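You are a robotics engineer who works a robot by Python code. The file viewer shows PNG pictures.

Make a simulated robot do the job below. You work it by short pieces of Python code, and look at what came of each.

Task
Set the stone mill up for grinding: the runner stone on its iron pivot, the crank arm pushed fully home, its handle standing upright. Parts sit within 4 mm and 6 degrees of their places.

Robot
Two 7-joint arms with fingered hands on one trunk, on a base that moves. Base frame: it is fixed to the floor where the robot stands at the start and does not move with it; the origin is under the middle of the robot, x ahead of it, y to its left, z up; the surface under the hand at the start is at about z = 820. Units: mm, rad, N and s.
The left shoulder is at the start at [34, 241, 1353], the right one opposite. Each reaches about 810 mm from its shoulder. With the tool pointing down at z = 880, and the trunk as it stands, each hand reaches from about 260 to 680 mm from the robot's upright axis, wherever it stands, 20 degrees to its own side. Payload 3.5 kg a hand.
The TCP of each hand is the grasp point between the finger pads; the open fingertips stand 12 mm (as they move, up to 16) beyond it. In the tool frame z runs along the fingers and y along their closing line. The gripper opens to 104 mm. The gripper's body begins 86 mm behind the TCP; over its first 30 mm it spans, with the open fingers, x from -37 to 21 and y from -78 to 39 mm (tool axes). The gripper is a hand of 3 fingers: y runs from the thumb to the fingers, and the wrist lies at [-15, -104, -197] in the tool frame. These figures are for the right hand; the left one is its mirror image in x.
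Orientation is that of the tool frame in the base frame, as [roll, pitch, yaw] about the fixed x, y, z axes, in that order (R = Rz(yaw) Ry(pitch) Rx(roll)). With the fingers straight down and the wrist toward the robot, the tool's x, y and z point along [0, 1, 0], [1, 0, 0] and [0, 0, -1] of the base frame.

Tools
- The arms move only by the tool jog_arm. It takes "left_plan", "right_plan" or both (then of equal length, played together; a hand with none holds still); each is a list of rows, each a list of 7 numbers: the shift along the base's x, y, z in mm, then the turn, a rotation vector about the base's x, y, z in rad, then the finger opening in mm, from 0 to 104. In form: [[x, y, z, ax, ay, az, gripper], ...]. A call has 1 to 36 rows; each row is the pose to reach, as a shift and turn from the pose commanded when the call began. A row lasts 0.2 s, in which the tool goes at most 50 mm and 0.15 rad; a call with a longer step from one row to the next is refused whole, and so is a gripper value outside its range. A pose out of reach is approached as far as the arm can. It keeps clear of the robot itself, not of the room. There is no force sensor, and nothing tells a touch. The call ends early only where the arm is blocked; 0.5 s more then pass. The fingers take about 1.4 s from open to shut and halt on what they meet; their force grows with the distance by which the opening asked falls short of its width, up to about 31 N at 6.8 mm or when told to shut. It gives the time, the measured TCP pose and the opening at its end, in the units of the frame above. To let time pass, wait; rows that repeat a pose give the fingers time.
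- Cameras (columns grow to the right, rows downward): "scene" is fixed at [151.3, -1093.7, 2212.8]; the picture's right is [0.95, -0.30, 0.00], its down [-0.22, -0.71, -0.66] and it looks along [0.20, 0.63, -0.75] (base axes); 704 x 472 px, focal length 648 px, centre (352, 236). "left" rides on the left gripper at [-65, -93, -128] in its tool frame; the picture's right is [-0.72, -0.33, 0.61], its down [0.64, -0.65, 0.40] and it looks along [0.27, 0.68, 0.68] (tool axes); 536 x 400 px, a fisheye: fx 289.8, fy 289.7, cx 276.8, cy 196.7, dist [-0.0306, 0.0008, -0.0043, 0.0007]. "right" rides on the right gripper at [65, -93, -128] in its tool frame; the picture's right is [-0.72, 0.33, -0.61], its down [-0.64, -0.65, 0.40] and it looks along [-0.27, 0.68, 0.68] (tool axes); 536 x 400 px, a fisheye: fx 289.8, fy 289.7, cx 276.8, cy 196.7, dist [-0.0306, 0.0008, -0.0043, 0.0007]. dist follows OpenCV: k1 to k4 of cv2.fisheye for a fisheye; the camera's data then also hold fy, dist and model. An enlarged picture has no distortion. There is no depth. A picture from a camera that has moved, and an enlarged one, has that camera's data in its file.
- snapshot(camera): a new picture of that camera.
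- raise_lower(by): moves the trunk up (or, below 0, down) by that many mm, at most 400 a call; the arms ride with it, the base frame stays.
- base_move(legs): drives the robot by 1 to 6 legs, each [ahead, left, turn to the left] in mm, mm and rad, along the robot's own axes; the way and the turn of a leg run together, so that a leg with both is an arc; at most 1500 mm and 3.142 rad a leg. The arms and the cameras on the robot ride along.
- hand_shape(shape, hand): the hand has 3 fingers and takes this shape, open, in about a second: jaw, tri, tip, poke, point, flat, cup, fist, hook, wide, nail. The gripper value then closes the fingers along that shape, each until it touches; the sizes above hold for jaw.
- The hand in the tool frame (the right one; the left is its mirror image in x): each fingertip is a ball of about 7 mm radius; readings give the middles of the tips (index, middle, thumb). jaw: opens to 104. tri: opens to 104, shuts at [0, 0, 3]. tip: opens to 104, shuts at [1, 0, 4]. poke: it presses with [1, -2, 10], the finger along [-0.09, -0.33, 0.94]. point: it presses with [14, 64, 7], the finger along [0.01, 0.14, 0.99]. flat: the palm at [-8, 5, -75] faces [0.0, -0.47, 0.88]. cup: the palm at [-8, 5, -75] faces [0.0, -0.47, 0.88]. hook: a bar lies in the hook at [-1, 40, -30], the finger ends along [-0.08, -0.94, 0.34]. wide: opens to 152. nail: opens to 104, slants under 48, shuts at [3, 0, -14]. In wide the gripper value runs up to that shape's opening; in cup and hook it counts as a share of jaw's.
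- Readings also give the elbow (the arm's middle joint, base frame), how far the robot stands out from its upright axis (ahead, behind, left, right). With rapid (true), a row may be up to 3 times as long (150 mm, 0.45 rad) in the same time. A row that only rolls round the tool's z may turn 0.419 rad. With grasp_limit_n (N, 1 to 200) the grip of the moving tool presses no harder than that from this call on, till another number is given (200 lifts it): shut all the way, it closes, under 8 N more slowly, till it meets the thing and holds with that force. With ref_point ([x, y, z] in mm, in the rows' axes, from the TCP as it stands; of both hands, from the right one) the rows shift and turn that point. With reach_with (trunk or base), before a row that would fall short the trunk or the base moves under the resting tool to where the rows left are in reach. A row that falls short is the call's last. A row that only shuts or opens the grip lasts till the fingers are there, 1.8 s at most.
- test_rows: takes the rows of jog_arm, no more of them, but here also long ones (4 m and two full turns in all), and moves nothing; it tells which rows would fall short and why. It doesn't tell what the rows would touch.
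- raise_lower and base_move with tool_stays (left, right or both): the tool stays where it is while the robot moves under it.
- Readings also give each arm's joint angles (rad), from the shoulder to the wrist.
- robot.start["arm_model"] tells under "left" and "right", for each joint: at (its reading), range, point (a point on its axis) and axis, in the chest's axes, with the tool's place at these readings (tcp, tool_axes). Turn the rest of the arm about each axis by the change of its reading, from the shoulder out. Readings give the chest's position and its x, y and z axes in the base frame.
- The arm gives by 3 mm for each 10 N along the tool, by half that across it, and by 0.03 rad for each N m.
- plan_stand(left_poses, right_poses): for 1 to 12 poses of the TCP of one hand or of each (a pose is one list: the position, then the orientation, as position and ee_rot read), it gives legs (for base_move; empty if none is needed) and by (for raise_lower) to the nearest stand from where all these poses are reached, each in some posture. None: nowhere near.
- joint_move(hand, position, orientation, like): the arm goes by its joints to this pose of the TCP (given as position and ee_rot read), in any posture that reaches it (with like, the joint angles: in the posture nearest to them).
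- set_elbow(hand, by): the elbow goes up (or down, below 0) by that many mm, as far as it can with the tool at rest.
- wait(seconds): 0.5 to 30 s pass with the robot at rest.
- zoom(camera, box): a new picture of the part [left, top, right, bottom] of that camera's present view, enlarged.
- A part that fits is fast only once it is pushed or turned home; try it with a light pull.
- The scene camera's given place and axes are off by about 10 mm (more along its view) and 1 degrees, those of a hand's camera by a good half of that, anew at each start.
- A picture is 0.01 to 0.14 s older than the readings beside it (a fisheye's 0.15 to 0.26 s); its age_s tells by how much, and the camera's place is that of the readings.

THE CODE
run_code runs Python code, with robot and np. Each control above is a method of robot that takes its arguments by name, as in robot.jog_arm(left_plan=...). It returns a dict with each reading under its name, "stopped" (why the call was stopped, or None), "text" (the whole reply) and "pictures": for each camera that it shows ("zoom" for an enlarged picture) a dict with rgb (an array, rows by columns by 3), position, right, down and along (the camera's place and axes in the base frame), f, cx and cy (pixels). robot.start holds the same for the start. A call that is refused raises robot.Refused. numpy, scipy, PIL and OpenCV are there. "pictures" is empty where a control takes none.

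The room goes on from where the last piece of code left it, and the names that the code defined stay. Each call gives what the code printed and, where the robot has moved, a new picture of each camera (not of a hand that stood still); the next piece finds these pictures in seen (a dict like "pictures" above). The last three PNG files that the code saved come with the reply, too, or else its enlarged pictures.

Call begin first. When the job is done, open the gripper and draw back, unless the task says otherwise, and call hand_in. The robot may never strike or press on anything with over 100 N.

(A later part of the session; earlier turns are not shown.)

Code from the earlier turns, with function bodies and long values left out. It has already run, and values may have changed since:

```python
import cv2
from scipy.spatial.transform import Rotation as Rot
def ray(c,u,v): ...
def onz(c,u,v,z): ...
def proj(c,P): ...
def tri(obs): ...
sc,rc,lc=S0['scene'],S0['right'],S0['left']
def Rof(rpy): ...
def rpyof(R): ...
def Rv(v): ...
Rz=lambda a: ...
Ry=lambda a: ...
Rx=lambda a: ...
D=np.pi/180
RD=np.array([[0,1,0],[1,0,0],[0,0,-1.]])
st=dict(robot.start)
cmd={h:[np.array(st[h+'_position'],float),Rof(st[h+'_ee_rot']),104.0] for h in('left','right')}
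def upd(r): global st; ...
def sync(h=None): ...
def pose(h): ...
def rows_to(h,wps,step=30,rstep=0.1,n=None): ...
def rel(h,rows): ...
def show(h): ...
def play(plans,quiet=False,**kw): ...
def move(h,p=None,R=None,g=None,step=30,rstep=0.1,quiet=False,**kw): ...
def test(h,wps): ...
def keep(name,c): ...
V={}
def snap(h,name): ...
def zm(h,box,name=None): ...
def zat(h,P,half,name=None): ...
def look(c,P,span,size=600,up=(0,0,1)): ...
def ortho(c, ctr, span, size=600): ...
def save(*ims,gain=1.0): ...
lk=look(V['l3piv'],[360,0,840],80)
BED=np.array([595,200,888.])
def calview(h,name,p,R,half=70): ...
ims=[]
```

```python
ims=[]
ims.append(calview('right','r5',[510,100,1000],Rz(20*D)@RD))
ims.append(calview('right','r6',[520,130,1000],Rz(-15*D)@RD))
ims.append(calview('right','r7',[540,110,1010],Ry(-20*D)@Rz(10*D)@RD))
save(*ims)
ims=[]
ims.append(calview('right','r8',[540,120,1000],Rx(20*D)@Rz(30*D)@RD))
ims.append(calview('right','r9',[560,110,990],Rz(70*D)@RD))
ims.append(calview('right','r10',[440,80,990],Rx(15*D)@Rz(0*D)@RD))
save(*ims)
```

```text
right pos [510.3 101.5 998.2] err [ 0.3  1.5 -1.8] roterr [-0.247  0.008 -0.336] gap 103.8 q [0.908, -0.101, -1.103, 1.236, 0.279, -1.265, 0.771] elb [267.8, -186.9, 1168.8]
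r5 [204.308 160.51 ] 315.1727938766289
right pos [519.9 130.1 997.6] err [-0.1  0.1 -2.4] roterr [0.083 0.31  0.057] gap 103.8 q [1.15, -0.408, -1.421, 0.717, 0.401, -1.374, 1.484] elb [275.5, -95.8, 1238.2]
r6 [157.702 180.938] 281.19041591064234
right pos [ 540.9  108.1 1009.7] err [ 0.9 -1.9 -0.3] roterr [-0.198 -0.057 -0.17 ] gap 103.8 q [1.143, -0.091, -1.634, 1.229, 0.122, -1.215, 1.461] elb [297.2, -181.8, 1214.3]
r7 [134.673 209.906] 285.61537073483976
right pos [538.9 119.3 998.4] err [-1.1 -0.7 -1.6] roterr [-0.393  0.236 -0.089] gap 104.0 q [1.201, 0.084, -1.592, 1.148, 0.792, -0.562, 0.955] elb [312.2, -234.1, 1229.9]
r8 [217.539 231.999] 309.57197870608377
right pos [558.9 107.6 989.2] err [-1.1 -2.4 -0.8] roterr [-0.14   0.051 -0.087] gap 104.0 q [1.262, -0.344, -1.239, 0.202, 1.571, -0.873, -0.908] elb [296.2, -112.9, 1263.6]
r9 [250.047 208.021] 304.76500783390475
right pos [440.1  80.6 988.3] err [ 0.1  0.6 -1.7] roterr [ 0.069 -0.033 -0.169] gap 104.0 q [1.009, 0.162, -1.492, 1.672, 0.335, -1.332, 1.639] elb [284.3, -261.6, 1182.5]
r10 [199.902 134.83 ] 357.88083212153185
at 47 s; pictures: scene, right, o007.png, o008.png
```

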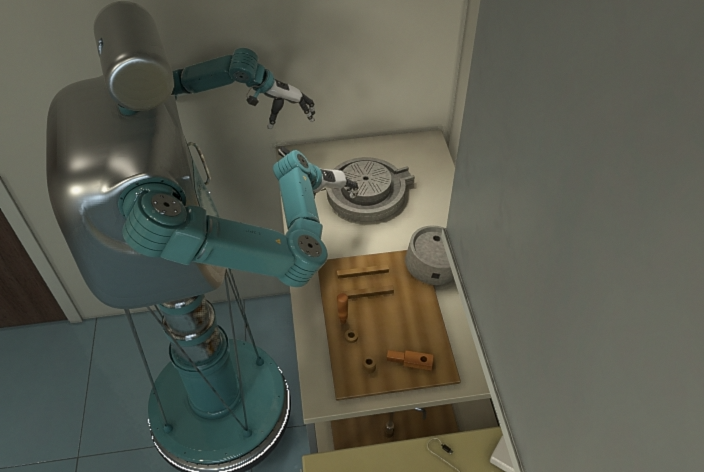

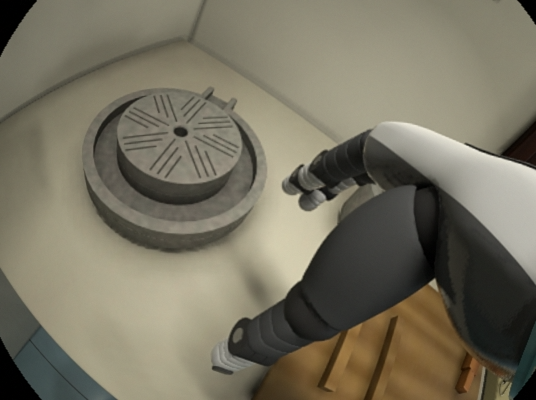

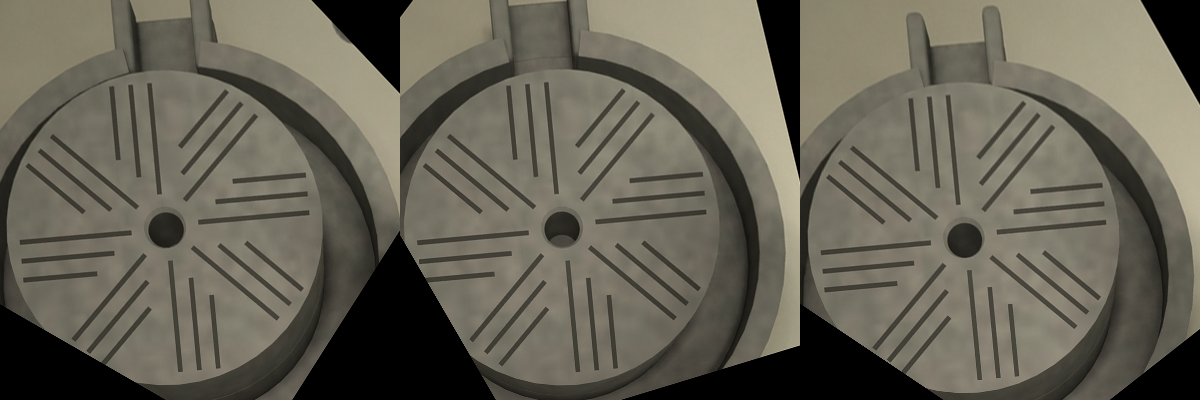

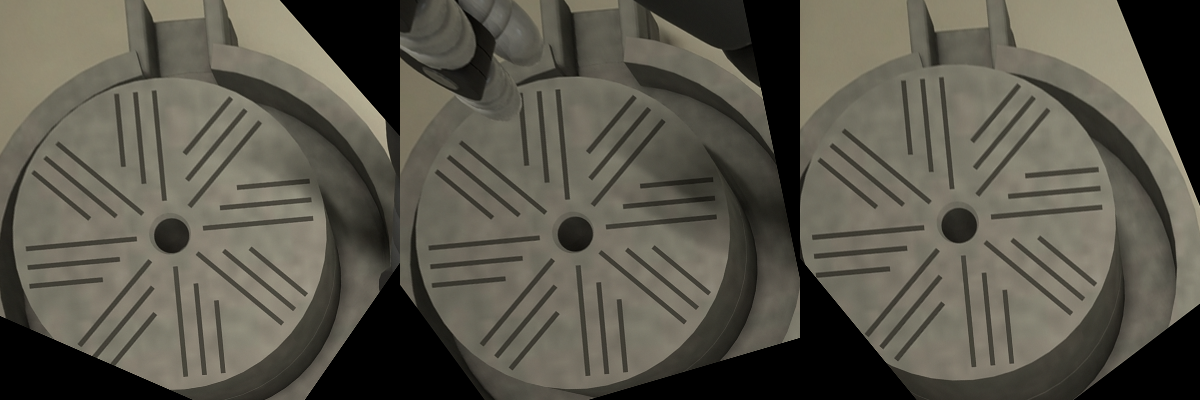

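```python
from scipy.optimize import least_squares
from scipy import ndimage as ndi
names=[k for k in V if k.endswith('bed')]
SZ=660;SP=220;sm=SP/SZ
def o2w(uv,ctr=BED,s=sm,size=SZ):
    uv=np.atleast_2d(uv); return np.stack([ctr[0]-(uv[:,1]-size/2)*s,ctr[1]-(uv[:,0]-size/2)*s,np.full(len(uv),ctr[2])],-1)
def feat(im):
    g=im.astype(np.float32).mean(2)+2
    g=cv2.GaussianBlur(g,(0,0),0.8)
    cl=cv2.morphologyEx(g,cv2.MORPH_CLOSE,cv2.getStructuringElement(cv2.MORPH_ELLIPSE,(15,15)))
    f=np.clip(1-g/cl,0,0.6)
    return f
O={k:ortho(V[k],BED,SP,SZ) for k in names}
F={k:feat(O[k]) for k in names}
ref=F['l4bed']
lab,n=ndi.label(ref>0.2)
c0=np.array([330+(188-200)*1.5,330+(205-200)*1.5])
pts=[];mask=np.zeros_like(ref)
for i in range(1,n+1):
    yy,xx=np.nonzero(lab==i)
    if len(xx)<300: continue
    P=np.stack([xx,yy],1).astype(float);m=P.mean(0)
    u,s,vt=np.linalg.svd(P-m,full_matrices=False)
    if np.linalg.norm(m-c0)<190 and s[1]/np.sqrt(len(xx))<3:
        t=(P-m)@vt[0]; pts+= [m+vt[0]*t.min(),m+vt[0]*t.max()]; mask[lab==i]=1
pts=np.array(pts);print(len(pts),pts.mean(0),c0)
cref=pts.mean(0)
tmpl=ref*cv2.dilate(mask,np.ones((5,5)))
obs={}
for k in names:
    f=F[k]
    sub=tmpl[int(cref[1])-215:int(cref[1])+215,int(cref[0])-215:int(cref[0])+215]
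    fp=np.pad(f,100)
    res=cv2.matchTemplate(cv2.GaussianBlur(fp,(0,0),4),cv2.GaussianBlur(sub,(0,0),4),cv2.TM_CCOEFF_NORMED)
    _,mx,_,loc=cv2.minMaxLoc(res)
    sh=np.array([loc[0]-100-(int(cref[0])-215),loc[1]-100-(int(cref[1])-215)])
    H=np.eye(3,dtype=np.float32);H[:2,2]=sh
    m=np.zeros((SZ,SZ),np.uint8);cv2.circle(m,tuple(int(x) for x in cref+sh),218,1,-1)
    m&=cv2.erode((O[k].sum(2)>0).astype(np.uint8),np.ones((15,15)))
    for sg in(5,2.5,1.2):
        cc,H=cv2.findTransformECC(cv2.GaussianBlur(tmpl,(0,0),sg),cv2.GaussianBlur(f*m,(0,0),sg),H,cv2.MOTION_HOMOGRAPHY,(3,100,1e-6),m,1)
    gp=np.array([cref+170*np.array([np.cos(a),np.sin(a)]) for a in np.arange(8)*np.pi/4]+[cref])
    q=cv2.perspectiveTransform(gp[None].astype(np.float32),H)[0]
    W=o2w(q); c=V[k]
    d=W-c['position'];d/=np.linalg.norm(d,axis=1)[:,None]
    obs[k]=d; print(k,round(mx,2),round(cc,3),W[-1])
GP0=o2w(gp)
```

```text
48 [312.407 333.081] [312.  337.5]
l2bed 0.93 0.948 [594.987 206.376 888.   ]
l3bed 0.87 0.998 [583.532 203.113 888.   ]
l4bed 0.93 0.998 [593.973 205.865 888.   ]
l5bed 0.95 0.995 [594.705 212.926 888.   ]
l6bed 0.97 0.996 [589.636 201.312 888.   ]
l7bed 0.91 0.998 [595.784 205.248 888.   ]
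l8bed 0.86 0.995 [592.521 218.816 888.   ]
l9bed 0.97 0.995 [593.934 208.976 888.   ]
l10bed 0.93 0.978 [596.407 207.487 888.   ]
r3bed 0.93 0.995 [581.482 222.492 888.   ]
r4bed 0.93 0.995 [577.772 218.364 888.   ]
r5bed 0.9 0.996 [581.575 217.781 888.   ]
r6bed 0.92 0.995 [581.641 219.206 888.   ]
r7bed 0.9 0.997 [576.575 218.33  888.   ]
r8bed 0.92 0.995 [578.53  215.293 888.   ]
r9bed 0.93 0.992 [579.109 213.83  888.   ]
r10bed 0.9 0.996 [584.162 221.425 888.   ]
at 47 s; pictures: none, as the robot has not moved
```

```python
def Rc(c):
    M=np.stack([c['right'],c['down'],c['along']],1); u,s,vt=np.linalg.svd(M); return u@vt
for k in names[:3]+names[-3:]:
    c=V[k]; print(k,c['tR'].T@(c['position']-c['tp']),(c['tR'].T@Rc(c))[:,2])
use=[k for k in names if k!='l2bed']
def unpack(x):
    return {'left':x[:6],'right':x[6:12]},x[12],x[13:31].reshape(9,2),x[31:].reshape(-1,6)
def resid(x,pv=True):
    cal,z,xy,nv=unpack(x); P=np.c_[xy,np.full(9,z)]; out=[]
    for i,k in enumerate(use):
        c=V[k];R=Rc(c);e=cal[c['hand']]
        R2=Rv(nv[i,:3])@R@Rv(e[:3]); o=c['position']+R@e[3:]+nv[i,3:]
        d=(R2@R.T@obs[k].T).T
        w=P-o; w/=np.linalg.norm(w,axis=1)[:,None]
        out.append(((d-w)/0.0004).ravel())
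    out.append((nv[:,:3]/0.0012).ravel());out.append((nv[:,3:]/0.35).ravel())
    for h in cal: out.append(cal[h][:3]/0.015);out.append(cal[h][3:]/6)
    return np.concatenate(out)
x0=np.r_[np.zeros(12),888,GP0[:,:2].ravel(),np.zeros(6*len(use))]
sol=least_squares(resid,x0,x_scale='jac')
cal,z,xy,nv=unpack(sol.x)
print('cost',sol.cost,len(sol.fun))
for h in cal: print(h,cal[h][:3]/D,cal[h][3:])
print(z,xy[-1]); print(np.c_[nv[:,:3]/D,nv[:,3:]])
cov=np.linalg.inv(sol.jac.T@sol.jac);sd=np.sqrt(np.diag(cov));print(sd[:3]/D,sd[3:6],sd[6:9]/D,sd[9:12],sd[12],sd[29:31])
print(np.linalg.norm(xy[:8]-xy[8],axis=1))
```

```text
l2bed [ -66.981  -94.29  -128.044] [0.267 0.685 0.677]
l3bed [ -67.021  -92.839 -129.667] [0.274 0.681 0.679]
l4bed [ -63.225  -93.46  -128.072] [0.272 0.682 0.679]
r8bed [  65.706  -92.535 -126.715] [-0.269  0.684  0.678]
r9bed [  66.507  -91.333 -126.632] [-0.27   0.683  0.679]
r10bed [  63.898  -94.519 -128.228] [-0.267  0.684  0.679]
cost 37.233507429293006 540
left [-0.31   0.607  0.06 ] [-5.126  7.97  -3.424]
right [-0.357  0.44  -0.093] [ 0.152 -1.153 11.319]
891.5540229303562 [582.229 212.095]
[[ 0.02   0.048 -0.124  0.038 -0.122 -0.288]
 [-0.04  -0.035 -0.016  0.107 -0.271  0.134]
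 [-0.077  0.025  0.049 -0.168 -0.367 -0.089]
 [ 0.002 -0.073 -0.043 -0.005  0.097  0.37 ]
 [-0.034 -0.044  0.082 -0.191 -0.035  0.29 ]
 [-0.007 -0.001 -0.053  0.376  0.244 -0.204]
 [-0.013  0.032  0.052  0.135  0.347 -0.472]
 [ 0.1    0.038  0.049 -0.479  0.514  0.141]
 [-0.019  0.058  0.    -0.159  0.01  -0.161]
 [-0.032 -0.002  0.023  0.091  0.143 -0.246]
 [ 0.02   0.067  0.078 -0.351  0.231 -0.257]
 [ 0.018  0.031 -0.016  0.024  0.004 -0.339]
 [-0.065 -0.029 -0.016  0.313 -0.428  0.044]
 [ 0.04  -0.034  0.001 -0.119  0.011  0.481]
 [ 0.007 -0.03  -0.03   0.096 -0.337  0.298]
 [ 0.028 -0.073 -0.099  0.292 -0.043  0.299]]
[0.064 0.06  0.065] [0.473 0.397 0.49 ] [0.065 0.065 0.066] [0.477 0.443 0.496] 0.653436673756818 [0.268 0.236]
[55.907 55.587 55.367 55.68  55.778 55.321 55.126 55.593]
at 47 s; pictures: none, as the robot has not moved
```

```python
CAL=cal
def fix(c,h=None):
    if c.get('fixed'): return c
    h=h or c['hand']
    if h not in CAL: return c
    R=Rc(c);e=CAL[h];R2=R@Rv(e[:3]);d=dict(c)
    d.update(position=np.array(c['position'])+R@e[3:],right=R2[:,0],down=R2[:,1],along=R2[:,2],fixed=True,hand=h,raw=(np.array(c['position']),R));return d
MOUNT={}
for h in('left','right'):
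    ks=[k for k in names if V[k]['hand']==h]
    t=np.array([V[k]['tR'].T@(V[k]['position']-V[k]['tp']) for k in ks]);Rs=Rot.from_matrix([V[k]['tR'].T@Rc(V[k]) for k in ks])
    print(h,t.mean(0),t.std(0),Rs.mean().as_matrix().T,(Rs.mean().inv()*Rs).as_rotvec().std(0)/D)
    s=1 if h=='right' else -1
    MOUNT[h]=(t.mean(0),Rs.mean().as_matrix())
for k in list(V): V[k]=fix(V[k],'left' if k[0]=='l' else 'right')
def toolfromcam(c):
    o,R=c['raw'];t,M=MOUNT[c['hand']];Rt=R@M.T;return o-Rt@t,Rt
for k in names: print(k,toolfromcam(V[k])[0],V[k]['tp'])
_snap=snap;_zm=zm
def snap(h,name=None):
    r=robot.snapshot(camera=h); c=r['pictures'][h]; c['hand']=h
    if h!='scene': c['tp'],c['tR']=pose(h)
    c=fix(c)
    if name: V[name]=c
    return c
def zm(h,box,name=None):
    c=fix(_zm(h,box))
    if name: V[name]=c
    return c
def zat(h,P,half,name=None):
    c=snap(h)
    u,v=proj(c,P)[0]; H,W=c['rgb'].shape[:2]
    u=np.clip(u,half,W-half);v=np.clip(v,half,H-half)
    return zm(h,[u-half,v-half,u+half,v+half],name)
BED=np.array([*xy[-1],z])
print('feed',tri([(V['l0'],395.5,72.5),(V['r0'],118.5,106),(V['r2run'],295,269),(V['l2'],385.5,54),(V['r4'],298,361)]))
```

```text
left [ -65.068  -93.093 -128.778] [1.335 0.842 0.832] [[-0.719 -0.326  0.614]
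 [ 0.641 -0.653  0.404]
 [ 0.27   0.683  0.678]] [0.132 0.085 0.076]
right [  66.051  -93.46  -127.407] [0.994 1.003 0.671] [[-0.719  0.326 -0.614]
 [-0.641 -0.653  0.404]
 [-0.269  0.684  0.678]] [0.09  0.094 0.072]
l2bed [ 418.773  158.633 1057.955] [ 419.6  160.9 1058.6]
l3bed [398.448 128.943 989.973] [399.7 129.1 989.1]
l4bed [449.082 290.232 999.189] [449.7 288.  999.9]
l5bed [519.164 251.09  999.703] [517.9 249.5 999.7]
l6bed [499.373 328.49  999.088] [ 499.4  329.8 1000.7]
l7bed [ 519.418  279.542 1019.44 ] [ 518.8  280.1 1018.7]
l8bed [518.428 150.207 999.067] [520.2 149.7 998.8]
l9bed [ 498.962  228.966 1000.272] [499.5 229.5 999.5]
l10bed [479.583 229.584 999.504] [480.3 228.9 999.3]
r3bed [ 481.128   -1.069 1021.041] [ 481.9   -1.5 1020.9]
r4bed [ 559.512    9.572 1028.206] [ 560.1    8.8 1027.8]
r5bed [510.146 100.403 998.648] [510.2 101.5 998.3]
r6bed [519.452 129.608 998.538] [520.  129.7 997.4]
r7bed [ 540.175  109.645 1008.02 ] [ 540.7  108.5 1009.3]
r8bed [539.976 119.605 997.808] [539.  119.2 998.4]
r9bed [558.663 110.325 988.576] [558.4 108.4 989.5]
r10bed [439.289  79.016 988.316] [440.4  80.9 988.2]
feed (array([690.205, -69.997, 894.262]), [0.8, 1.0, 1.5, 0.6, 0.1])
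at 47 s; pictures: none, as the robot has not moved
```

```python
MOUNT['left']=(np.array([-65.3,-93.2,-128.2]),MOUNT['left'][1]);MOUNT['right']=(np.array([65.4,-93.2,-127.9]),MOUNT['right'][1])
def tcp(h):
    return toolfromcam(snap(h))
RUN=np.array([690,-100,880.]);PIV=np.array([350,0,845.])
def view(h,name,p,R,targets,**kw):
    if p is not None or R is not None:
        move(h,p,R,step=40,rstep=0.12,**kw); upd(robot.wait(seconds=0.6))
    c=snap(h,name);out=[]
    for tn,(P,span) in targets.items():
        dist=np.linalg.norm(P-c['position'])
        z=zat(h,P,max(30,290*span*0.6/dist),name+tn); out.append(look(z,P,span)); V[name+tn+'L']=out[-1]
    return out
a=view('right','r11',[560,-100,1010],Rz(-20*D)@RD,{'run':(RUN,220)})
b=view('right','r12',[600,-250,990],Rz(35*D)@RD,{'run':(RUN,220)})
save(*a,*b,gain=1.3)
```

```text
right pos [ 558.8  -99.9 1008.4] err [-1.2  0.1 -1.6] roterr [ 0.017  0.213 -0.271] gap 104.0 q [1.152, 0.326, -1.393, 1.433, 0.497, -1.457, 1.48] elb [298.5, -308.9, 1226.6]
right pos [ 599.8 -250.4  989. ] err [-0.2 -0.4 -1. ] roterr [-0.198  0.183 -0.038] gap 104.0 q [1.19, 0.682, -1.384, 1.11, 1.482, -0.728, -0.274] elb [266.1, -411.1, 1254.0]
at 52 s; pictures: scene, right, o009.png
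```

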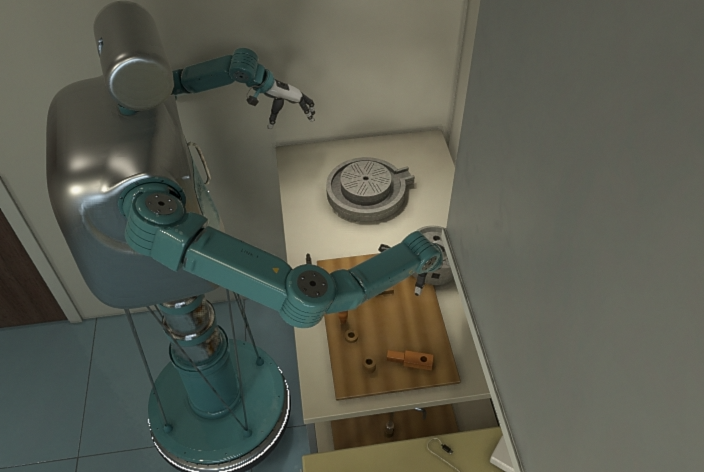

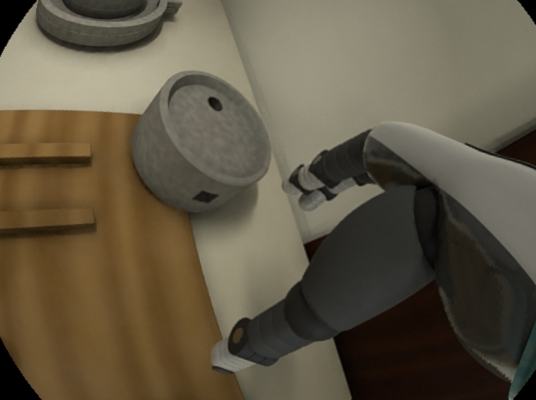

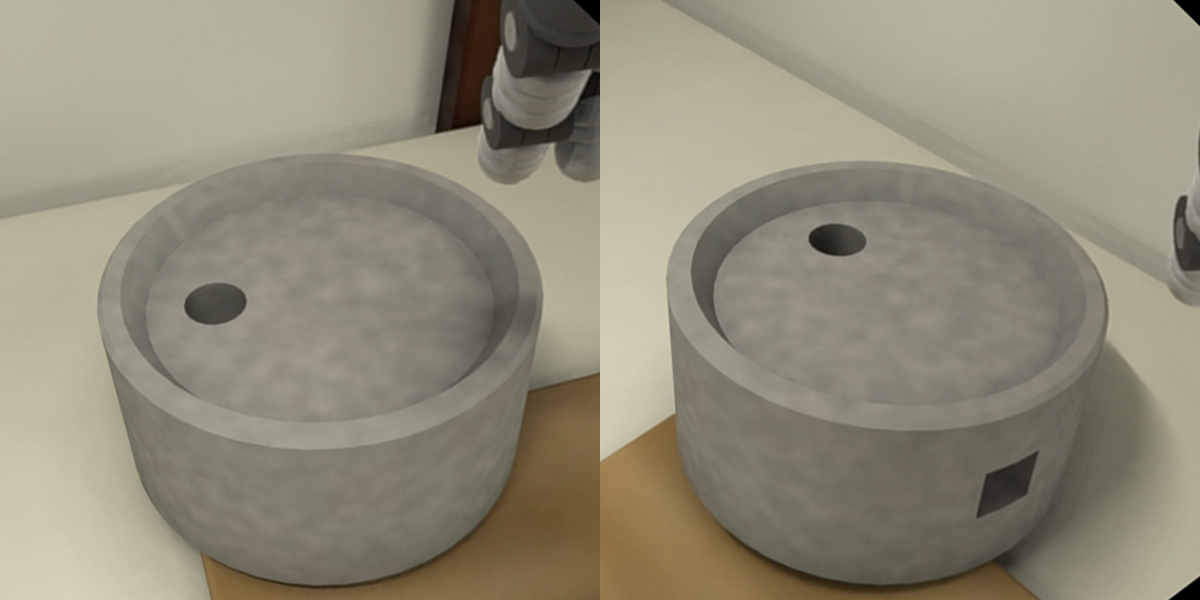

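```python
A,B=V['r11runL'],V['r12runL']
def circres(c,uvs,C,n,r):
    out=[]
    for u,v in uvs:
        o,d=ray(c,u,v);p=o+d*((C-o)@n)/(d@n);out.append(np.linalg.norm(p-C)-r)
    return out
def nrm(a,b):
    n=np.array([a,b,1.]);return n/np.linalg.norm(n)
outerA=[(98,302),(320,154),(543,300),(320,449),(150,400),(480,407),(160,202),(480,198)]
outerB=[(67,280),(275,161),(508,310),(320,431),(130,370),(440,402),(420,194)]
innerA=[(120,295),(320,163),(519,300),(320,422)]
innerB=[(91,275),(280,169),(486,305),(310,405)]
floorA=[(146,312),(320,196),(494,310)]
floorB=[(113,295),(270,201),(460,310)]
botA=[(320,586),(200,551),(450,541)]
botB=[(280,584),(140,540),(400,558)]
def f(x):
    C=x[:3];n=nrm(x[3],x[4]);ro,ri,rf,df,H,rb=x[5:]
    return (circres(A,outerA,C,n,ro)+circres(B,outerB,C,n,ro)+circres(A,innerA,C,n,ri)+circres(B,innerB,C,n,ri)
     +circres(A,floorA,C-n*df,n,rf)+circres(B,floorB,C-n*df,n,rf)+circres(A,botA,C-n*H,n,rb)+circres(B,botB,C-n*H,n,rb)+[(rb-ro)*1])
s=least_squares(f,[690,-100,910,0,0,75,67,62,15,80,75]);print(s.x,np.round(s.fun,1))
RC=s.x[:3];Rn=nrm(*s.x[3:5]);print('tilt',np.arccos(Rn[2])/D)
def oncyl(c,u,v,C,n,r):
    o,d=ray(c,u,v);w=o-C;w2=w-n*(w@n);d2=d-n*(d@n)
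    a=d2@d2;b=2*w2@d2;cc=w2@w2-r*r;t=(-b-np.sqrt(b*b-4*a*cc))/(2*a);return o+d*t
sk=[oncyl(B,u,v,RC,Rn,s.x[5]) for u,v in[(386,475),(438,450),(429,494),(376,519)]]
for p in sk: print(p,(p-RC)@Rn,np.arctan2(*(p-RC-Rn*((p-RC)@Rn))[1::-1])/D)
print(np.linalg.norm(sk[0]-sk[1]),np.linalg.norm(sk[1]-sk[2]))
print('board corner',tri([(A,200,552),(look(V['r2run'],RUN,220),0,0)])[0] if 0 else '')
print('feed',tri([(A,215,303),(B,237,240)]))
```

```text
[ 681.441 -102.584  902.243    0.131   -0.024   74.856   66.959   60.489   10.854   73.781   74.832] [-0.3 -1.   0.5  1.   0.8  2.3 -1.2 -1.  -0.2 -0.9 -0.3  0.7 -2.  -0.1  1.7  0.3  0.3  0.8 -0.9  0.1  0.8  0.2 -1.7 -0.3 -0.5  0.2 -0.2  0.4  0.4
  0.6  0.2 -1.2 -0.4 -0.2  1.  -0. ]
tilt 7.572829754900875
[ 642.688 -167.787  880.945] -24.56270387191477 -118.39691481448776
[ 661.797 -175.012  878.867] -23.972996225636294 -102.76367964316265
[ 660.798 -174.879  856.18 ] -46.59410648018078 -101.25158574872398
[ 640.037 -167.322  860.056] -45.62430108894938 -118.32896615960173
20.534691174806852 22.708720182232167
board corner 
feed (array([692.743, -68.511, 891.143]), [0.0, 0.0])
at 52 s; pictures: none, as the robot has not moved
```

```python
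def P6(p,R): return [*map(float,p),*map(float,rpyof(R))]
for yaw in (0,-15,-30):
    u=Rz(yaw*D)@np.array([0,1,0.])
    L=[];Rr=[]
    for C in ([681,-103,897],[681,-103,1000],[582,212,1010],[582,212,960]):
        L.append(P6(np.array(C)+68*u,Rz((yaw-90)*D)@RD));Rr.append(P6(np.array(C)-68*u,Rz((yaw+90)*D)@RD))
    r=robot.plan_stand(left_poses=L,right_poses=Rr);print(yaw,r['text'])
    r=robot.plan_stand(left_poses=L[:2],right_poses=Rr[:2]);print('  pick',r['text'])
    r=robot.plan_stand(left_poses=L[2:],right_poses=Rr[2:]);print('  place',r['text'])
CR=np.array([505,-375,845.]);HD=np.array([385,-235,880.])
a=view('right','r13',[480,-400,1010],Rz(-10*D)@RD,{'cr':(CR,170),'hd':(HD,170)})
save(*a,gain=1.3)
```

```text
0 legs: [[75.0, 0.0, 0.0]]
by: -300.0
  pick legs: [[75.0, 0.0, 0.0]]
by: -300.0
  place legs: [[75.0, 225.0, 0.0]]
by: -200.0
-15 legs: [[75.0, 75.0, 0.0], [0.0, 0.0, -0.262]]
by: -300.0
  pick legs: [[75.0, 75.0, 0.0], [0.0, 0.0, -0.262]]
by: -300.0
  place legs: [[75.0, 75.0, 0.0]]
by: -300.0
-30 legs: None
by: None
  pick legs: None
by: None
  place legs: [[75.0, 75.0, 0.0], [0.0, 0.0, -0.262]]
by: -300.0
right pos [ 481.2 -398.9 1010.4] err [1.2 1.1 0.4] roterr [ 0.056  0.316 -0.015] gap 104.0 q [1.049, 1.257, -1.375, 1.82, 0.749, -0.874, 1.038] elb [138.5, -519.8, 1293.2]
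at 54 s; pictures: scene, right, o010.png
```

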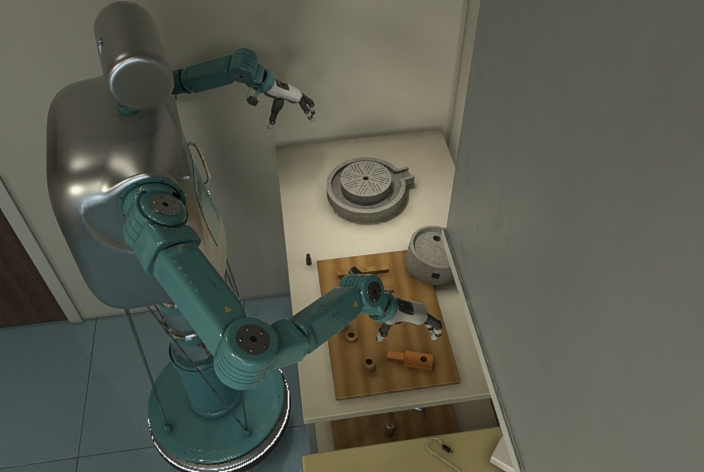

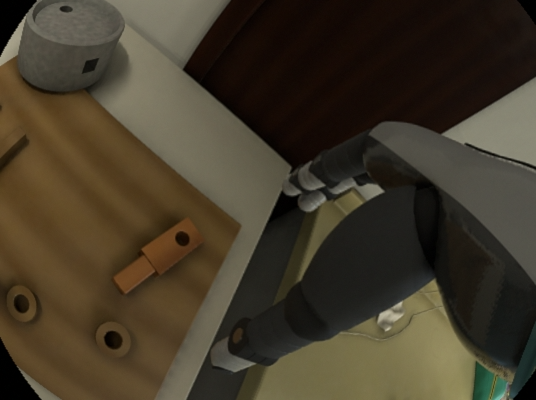

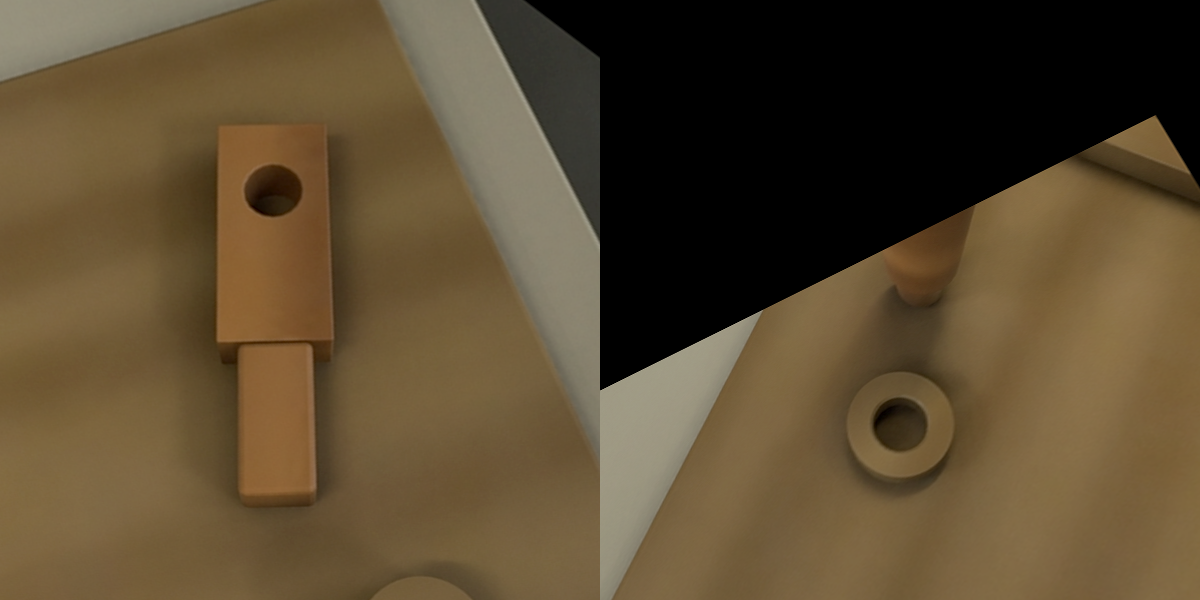

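```python
a=view('right','r14',[440,-400,1020],Rz(70*D)@RD,{'hd':(HD,170)})
b=view('right','r15',[450,-230,1030],Rz(-50*D)@RD,{'cr':(CR,170)})
save(*a,*b,gain=1.3)
```

```text
right pos [ 439.2 -399.6 1017.6] err [-0.8  0.4 -2.4] roterr [ 0.193 -0.07  -0.03 ] gap 104.0 q [1.11, 1.229, -1.346, 1.384, 2.108, -1.052, -1.333] elb [151.0, -514.4, 1295.8]
right pos [ 448.5 -229.  1028.1] err [-1.5  1.  -1.9] roterr [ 0.121  0.176 -0.065] gap 104.0 q [1.059, 0.696, -1.342, 1.97, 0.555, -1.901, 1.984] elb [248.2, -411.8, 1228.6]
at 62 s; pictures: scene, right, o011.png
```

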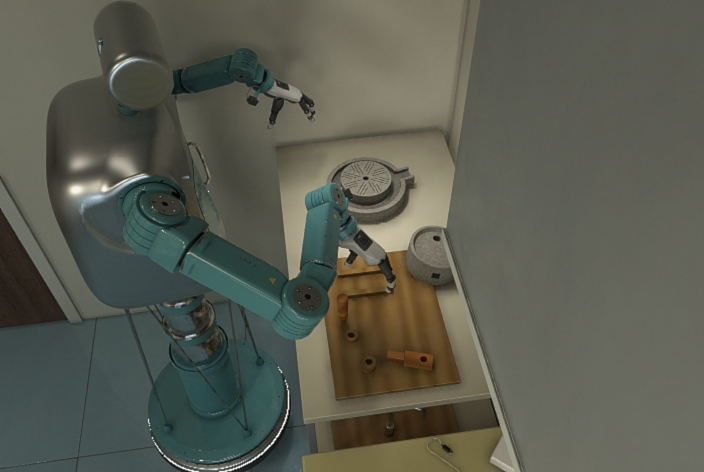

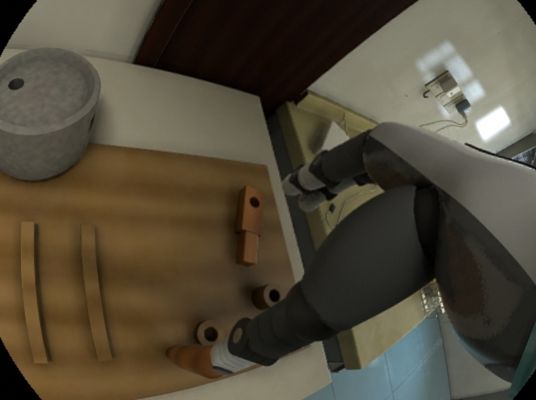

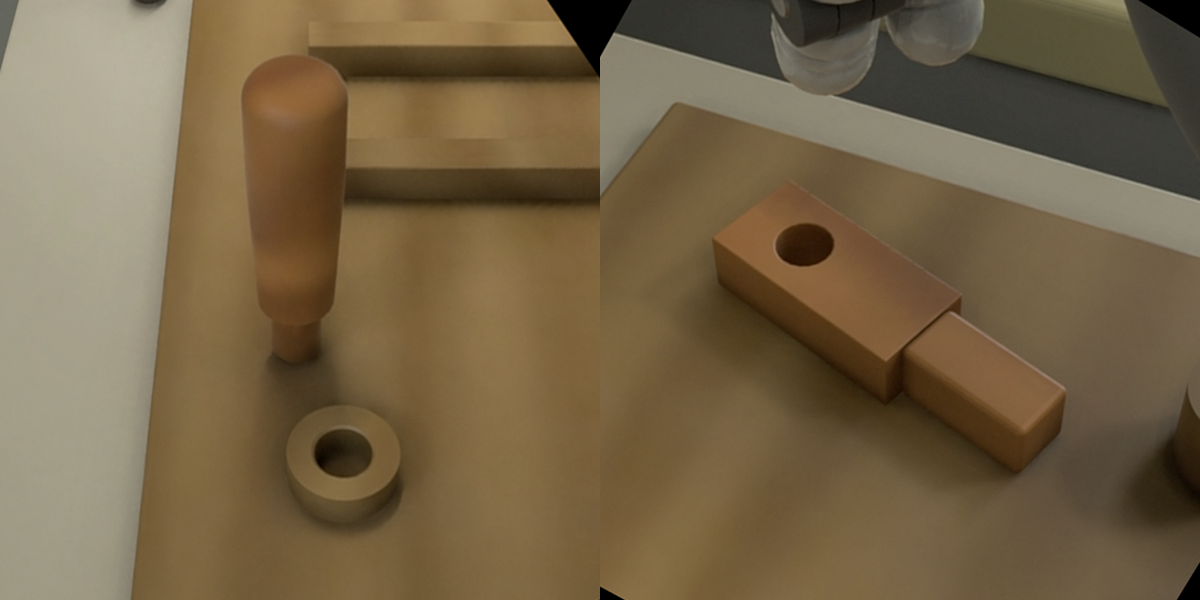

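```python
A,B=V['r13crL'],V['r15crL']
cp={}
for n_,a,b in [('endL',(218,126),(112,238)),('endR',(327,125),(188,182)),('shL',(217,342),(286,361)),('shR',(333,339),(361,297)),('hole',(273,190),(204,244)),('shLb',(221,362),(286,403)),('tipL',(239,495),(423,433)),('tipR',(317,494),(466,388)),('tipLb',(241,506),(418,473))]:
    cp[n_],e=tri([(A,*a),(B,*b)]);print(n_,cp[n_],e)
print(np.linalg.norm(cp['endL']-cp['endR']),np.linalg.norm(cp['endL']-cp['shL']),np.linalg.norm(cp['tipL']-cp['tipR']),np.linalg.norm((cp['tipL']+cp['tipR']-cp['shL']-cp['shR'])/2))
print('hole d',np.linalg.norm(onz(A,244,190,cp['hole'][2])-onz(A,303,190,cp['hole'][2])))
a=view('right','r16',[440,-130,1030],Rz(80*D)@RD,{'piv':(PIV,80)})
move('right',[440,-90,960],Rz(80*D)@RD)
b=view('right','r17',[430,-60,930],Rz(80*D)@RD,{'piv':(PIV,80)})
save(*a,*b,gain=1.4)
```

```text
endL [ 562.197 -379.129  851.719] [0.4, 0.4]
endR [ 548.204 -408.127  849.685] [0.1, 0.1]
shL [ 502.417 -347.892  851.815] [0.5, 0.5]
shR [ 488.258 -376.263  850.123] [0.6, 0.6]
hole [ 535.789 -383.269  851.816] [0.3, 0.3]
shLb [ 502.679 -347.85   832.987] [0.6, 0.6]
tipL [ 462.497 -333.646  852.066] [0.5, 0.5]
tipR [ 453.806 -351.688  850.352] [0.1, 0.1]
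tipLb [ 462.831 -333.451  834.   ] [0.8, 0.8]
32.26180730240437 67.44935759843986 20.09955169518195 41.94786577907029
hole d 16.986687514552155
right pos [ 438.6 -130.  1028.8] err [-1.4  0.  -1.2] roterr [-0.014  0.119  0.226] gap 104.0 q [1.321, 0.806, -1.592, 1.724, 1.709, -0.819, -0.635] elb [254.8, -440.7, 1286.2]
right pos [439.3 -90.5 958.7] err [-0.7 -0.5 -1.3] roterr [-0.232 -0.134  0.111] gap 104.0 q [1.197, 0.651, -1.627, 1.58, 1.599, -0.707, -0.621] elb [269.3, -398.0, 1247.8]
right pos [428.4 -60.6 930.4] err [-1.6 -0.6  0.4] roterr [-0.252 -0.247  0.111] gap 104.0 q [1.166, 0.565, -1.686, 1.538, 1.52, -0.63, -0.546] elb [277.2, -378.2, 1233.5]
at 69 s; pictures: scene, right, o012.png
```

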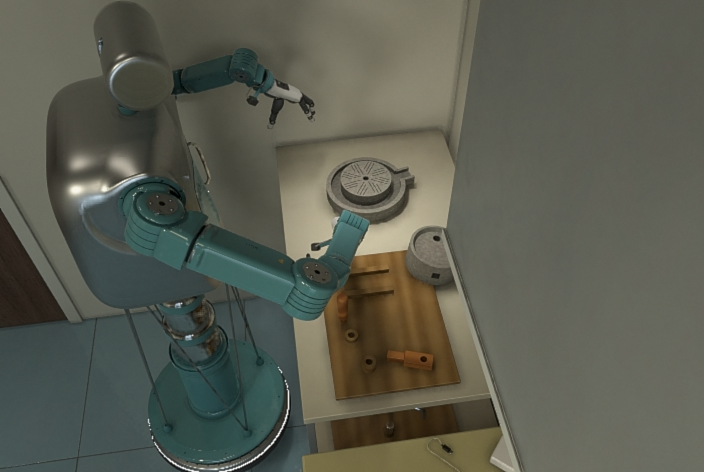

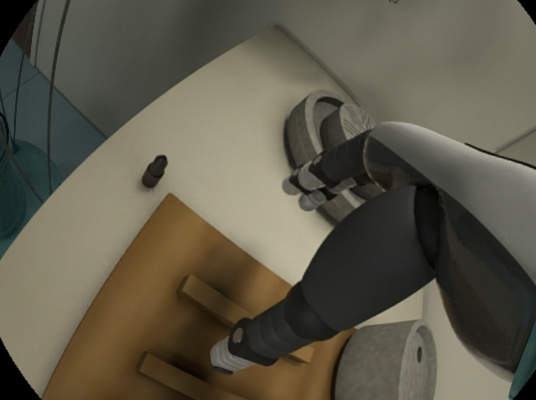

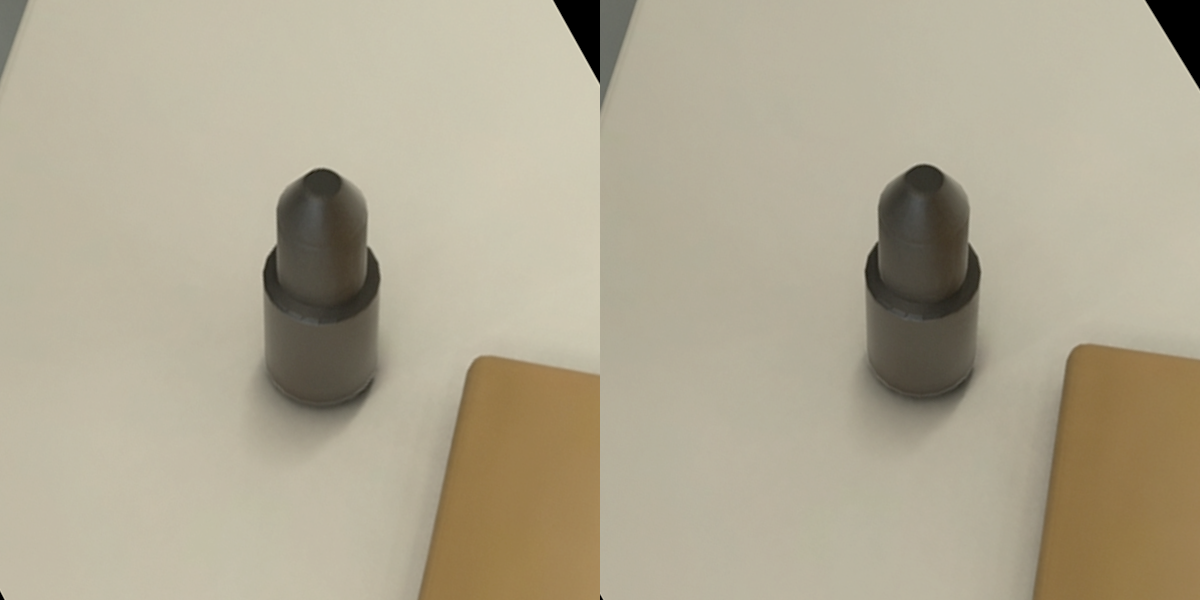

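```python
A,B=V['r16pivL'],V['r17pivL']
# pixel of tip in the l3 zoom
o,d=ray(lk,394,187); raw=dict(V['l3piv']); raw['position'],Rr_=raw['raw']; raw.update(right=Rr_[:,0],down=Rr_[:,1],along=Rr_[:,2])
uv3=proj(raw,o+d*300)[0]
tip,e=tri([(A,322,183),(B,324,179),(V['l3piv'],*uv3),(V['l2piv'],337,229)]);print(tip,e)
def circ(C,n,r,m=48):
    n=np.array(n,float);n/=np.linalg.norm(n);a=np.cross(n,[0,1,0.01]);a/=np.linalg.norm(a);b=np.cross(n,a);t=np.linspace(0,2*np.pi,m+1)
    return np.array(C)+r*(np.cos(t)[:,None]*a+np.sin(t)[:,None]*b)
def draw(c,curves,col=(0,255,0),gain=1.4,im=None):
    if im is None: im=(255*(c['rgb']/255.)**(1/gain)).astype(np.uint8).copy()
    for P in curves:
        uv=proj(c,P)
        if len(uv)==1: cv2.circle(im,tuple(np.round(uv[0]*16).astype(int)),48,col,1,cv2.LINE_AA,4)
        else: cv2.polylines(im,[np.round(uv*16).astype(np.int32)],False,col,1,cv2.LINE_AA,4)
    return im
Z=np.array([0,0,1.])
def zof(c,u,v,xy):
    o,d=ray(c,u,v);t=((np.array(xy)-o[:2])@d[:2])/(d[:2]@d[:2]);return o+d*t
for nm,(u,v) in dict(sh=(322,274),cone=(322,211),bot=(321,362)).items(): print(nm,zof(A,u,v,tip[:2]))
def pivmodel(tip,n=Z): return [circ(tip,n,2.4),circ(tip-n*7,n,6),circ(tip-n*21,n,6),circ(tip-n*21,n,7.9),circ(tip-n*44,n,7.9)]
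L3=look(V['l3piv'],PIV,80)
save(draw(A,pivmodel(tip)),draw(L3,pivmodel(tip)))
```

```text
[352.04    6.177 863.326] [0.4, 0.9, 0.3, 1.1]
sh [352.611   6.204 842.272]
cone [352.513   6.199 856.972]
bot [352.618   6.204 819.973]
at 69 s; pictures: o013.png
```

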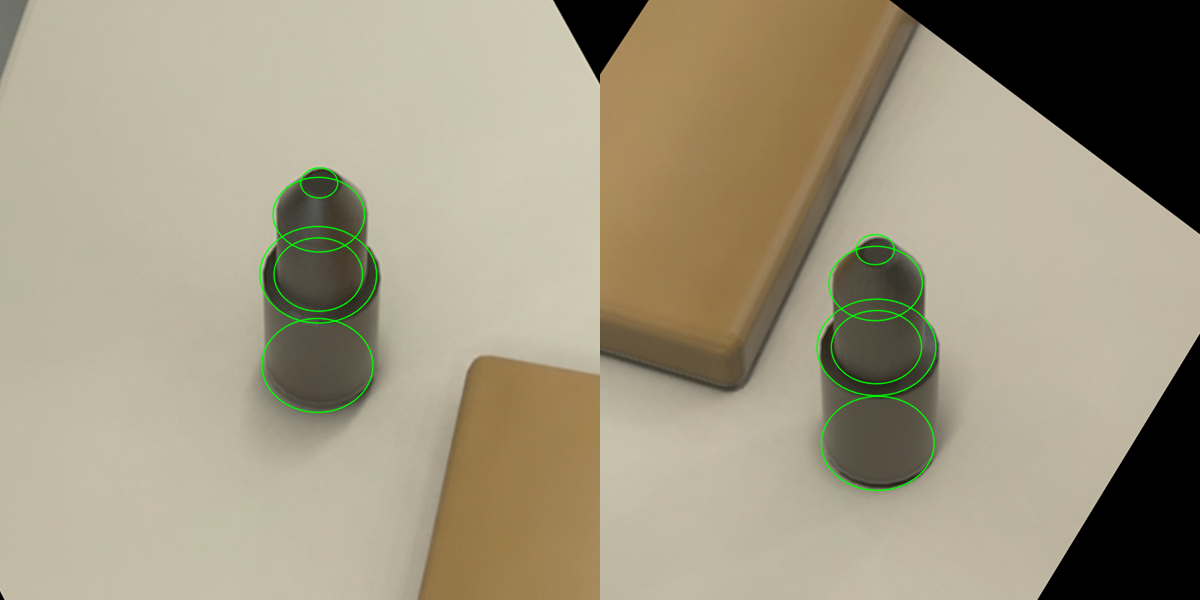

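```python
move('right',[440,-100,1060],Rz(60*D)@RD,step=40)
move('right',[470,-280,1100],Rz(20*D)@RD,step=40)
test('left',[([352,6,1000],Rz(-25*D)@RD),([352,6,850],Rz(-25*D)@RD),([352,6,960],Rz(-25*D)@RD),([582,212,960],Rz(-25*D)@RD),([582,212,895],Rz(-25*D)@RD)])
move('left',[380,60,1000],Rz(-25*D)@RD,step=40)
for shp in('tri','tip','jaw'):
    upd(robot.hand_shape(shape=shp,hand='left'));cmd['left'][2]=104
    for g in (40,12,4):
        move('left',g=g,quiet=True);upd(robot.wait(seconds=0.5));print(shp,g,st['left_finger_gap'],st['left_fingertips'])
```

```text
right pos [ 438.9 -100.7 1058.8] err [-1.1 -0.7 -1.2] roterr [-0.007 -0.194 -0.057] gap 104.0 q [1.388, 0.801, -1.614, 1.927, 1.264, -0.792, 0.138] elb [259.0, -438.8, 1302.9]
right pos [ 470.5 -279.8 1100.1] err [0.5 0.2 0.1] roterr [-0.271  0.242  0.007] gap 104.0 q [1.435, 1.201, -1.541, 2.014, 1.105, -0.922, 0.6] elb [170.3, -510.0, 1326.4]
every row is in reach
left fingertips at the last pose, as now bent (base frame): [[631.0, 182.0, 891.0], [639.0, 197.0, 890.0], [527.0, 237.0, 892.0]]
left pos [378.6  59.5 999.8] err [-1.4 -0.5 -0.2] roterr [ 0.246 -0.014  0.031] gap 103.6 q [0.346, 0.34, -0.766, 2.164, 0.199, -1.534, 0.478] elb [138.9, 320.6, 1080.4]
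tri 40 38.3 [[-7.9, 26.5, 4.0], [9.4, 27.3, 4.0], [0.0, -27.7, 3.1]]
tri 12 11.1 [[-7.9, 12.5, 3.5], [9.4, 13.0, 4.3], [-0.4, -12.9, 3.0]]
tri 4 3.4 [[-7.9, 9.2, 4.5], [9.0, 9.3, 4.3], [-0.3, -9.9, 2.7]]
tip 40 39.6 [[-0.3, 26.7, 3.4], [9.1, -4.3, -47.6], [-0.8, -27.6, 3.4]]
tip 12 12.6 [[-0.1, 12.6, 3.4], [9.4, -3.5, -47.1], [0.4, -13.8, 2.7]]
tip 4 5.4 [[-1.2, 9.3, 3.8], [9.1, -4.2, -47.1], [0.1, -9.1, 2.4]]
jaw 40 40.3 [[-6.2, 26.6, 3.6], [11.8, 27.6, 4.0], [-0.6, -27.9, 3.0]]
jaw 12 12.0 [[-6.0, 12.8, 5.6], [10.0, 12.7, 5.0], [-0.2, -14.5, 2.4]]
jaw 4 4.1 [[-6.6, 8.9, 4.3], [10.8, 8.1, 4.6], [0.3, -9.6, 2.9]]
at 95 s; pictures: scene, right, left
```

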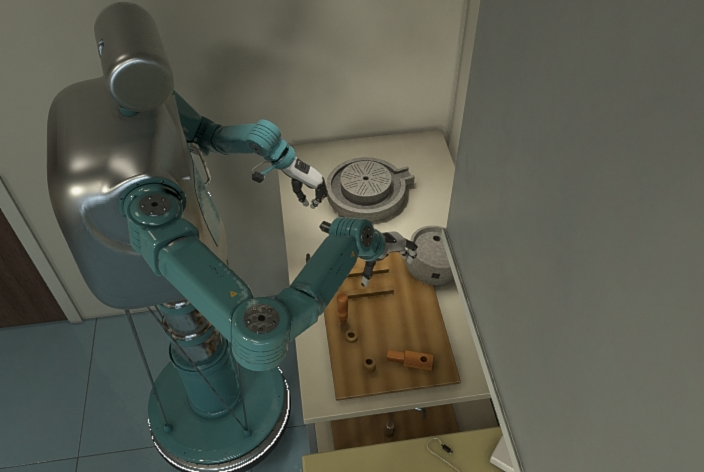

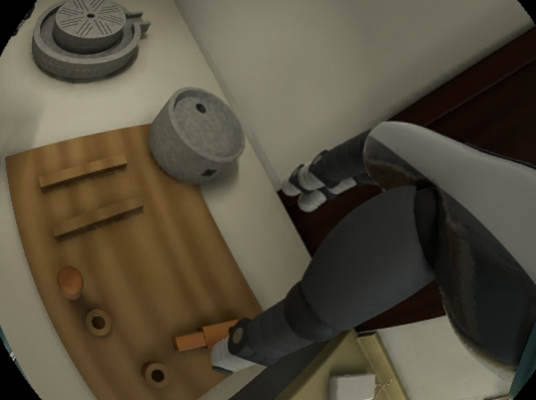

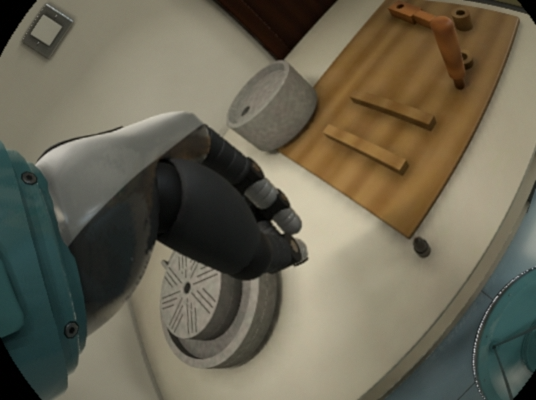

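```python
upd(robot.hand_shape(shape='tri',hand='left'));cmd['left'][2]=104
RP=Rz(-25*D)@RD
PV=np.array([352.2,6.2,820.])
def tcp_for(P,R,off): return np.array(P,float)-R@np.array(off,float)
gp_=tcp_for(PV+[0,0,31],RP,[0.6,1.3,3.8])
move('left',gp_+[0,0,60],RP,36,step=30)
move('left',gp_+[0,0,25],step=15)
upd(robot.wait(seconds=0.5))
print(tcp('left')[0],cmd['left'][0])
c=zat('left',PV+[0,0,40],50)
def tips(h,p=None,R=None):
    if p is None: p,R=tcp(h)
    return p+np.array(st[h+'_fingertips'])@R.T
T=tips('left');print(T)
l=look(c,PV+[0,0,40],100)
c2=zat('right',PV+[0,0,40],40);l2=look(c2,PV+[0,0,40],100)
save(draw(l,pivmodel(PV+[0,0,43.5])+[t[None] for t in T]),draw(l2,pivmodel(PV+[0,0,43.5])+[t[None] for t in T]))
```

```text
left pos [348.9   6.6 913.7] err [-1.868  0.394 -1.1  ] roterr [0.219 0.062 0.031] gap 36.0 q [0.218, 0.239, -0.92, 1.948, -0.042, -1.306, 0.555] elb [102.2, 289.0, 1059.6]
left pos [351.1   7.3 878.7] err [ 0.332  1.094 -1.1  ] roterr [0.167 0.086 0.031] gap 34.0 q [0.192, 0.239, -0.927, 1.841, -0.07, -1.182, 0.571] elb [97.3, 294.2, 1057.0]
[350.1     7.27  880.386] [350.768   6.206 879.8  ]
[[368.602 -11.722 876.736]
 [376.602   4.96  876.568]
 [326.673  18.089 877.221]]
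at 98 s; pictures: scene, left, o014.png
```

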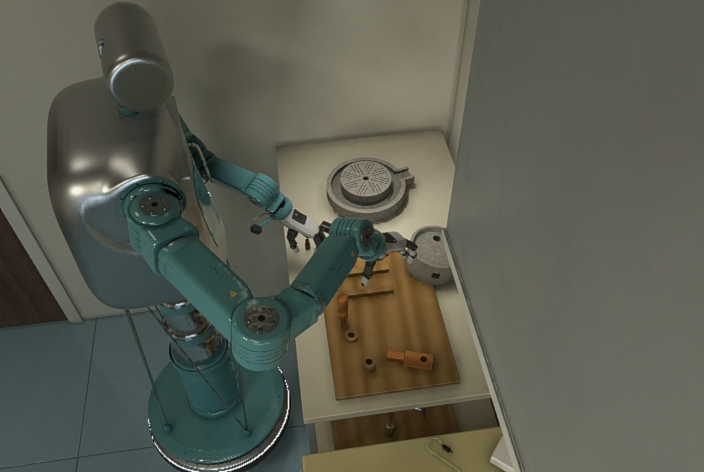

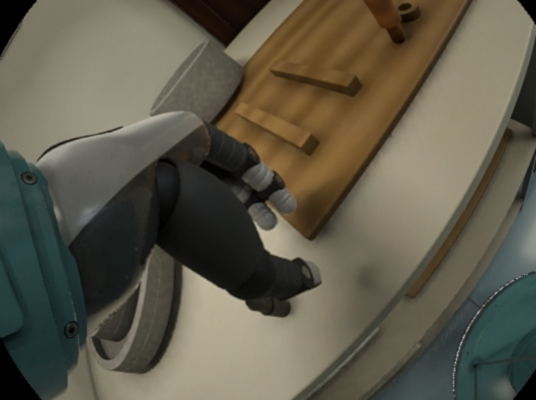

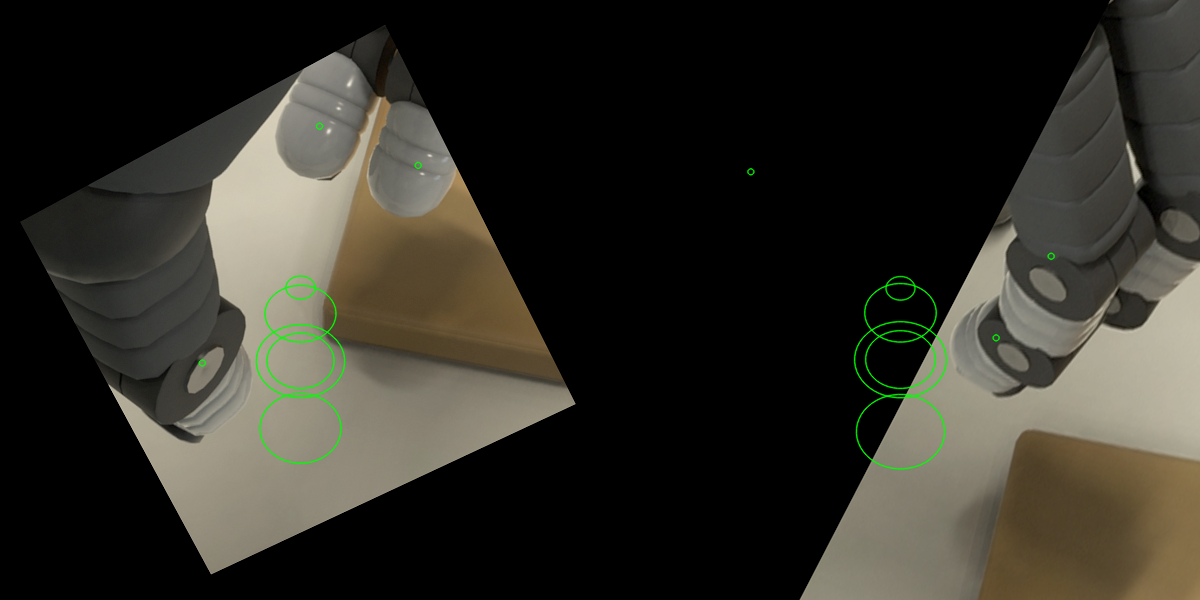

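```python
c=zm('left',[220,255,330,365])
print(onz(snap('left'),268,307,828))
move('left',gp_+[0,0,110],step=20)
upd(robot.wait(seconds=0.5))
c1=snap('left');c2=snap('scene')
c3=zm('scene',[270,200,350,280])
save(c,c3,gain=1.3)
```

```text
[371.656  67.035 828.   ]
left pos [347.9   6.6 965.3] err [-2.868  0.394  0.5  ] roterr [0.27  0.038 0.031] gap 34.0 q [0.262, 0.222, -0.897, 2.075, -0.002, -1.47, 0.532] elb [119.9, 285.5, 1064.9]
at 100 s; pictures: scene, left, o015.png
```

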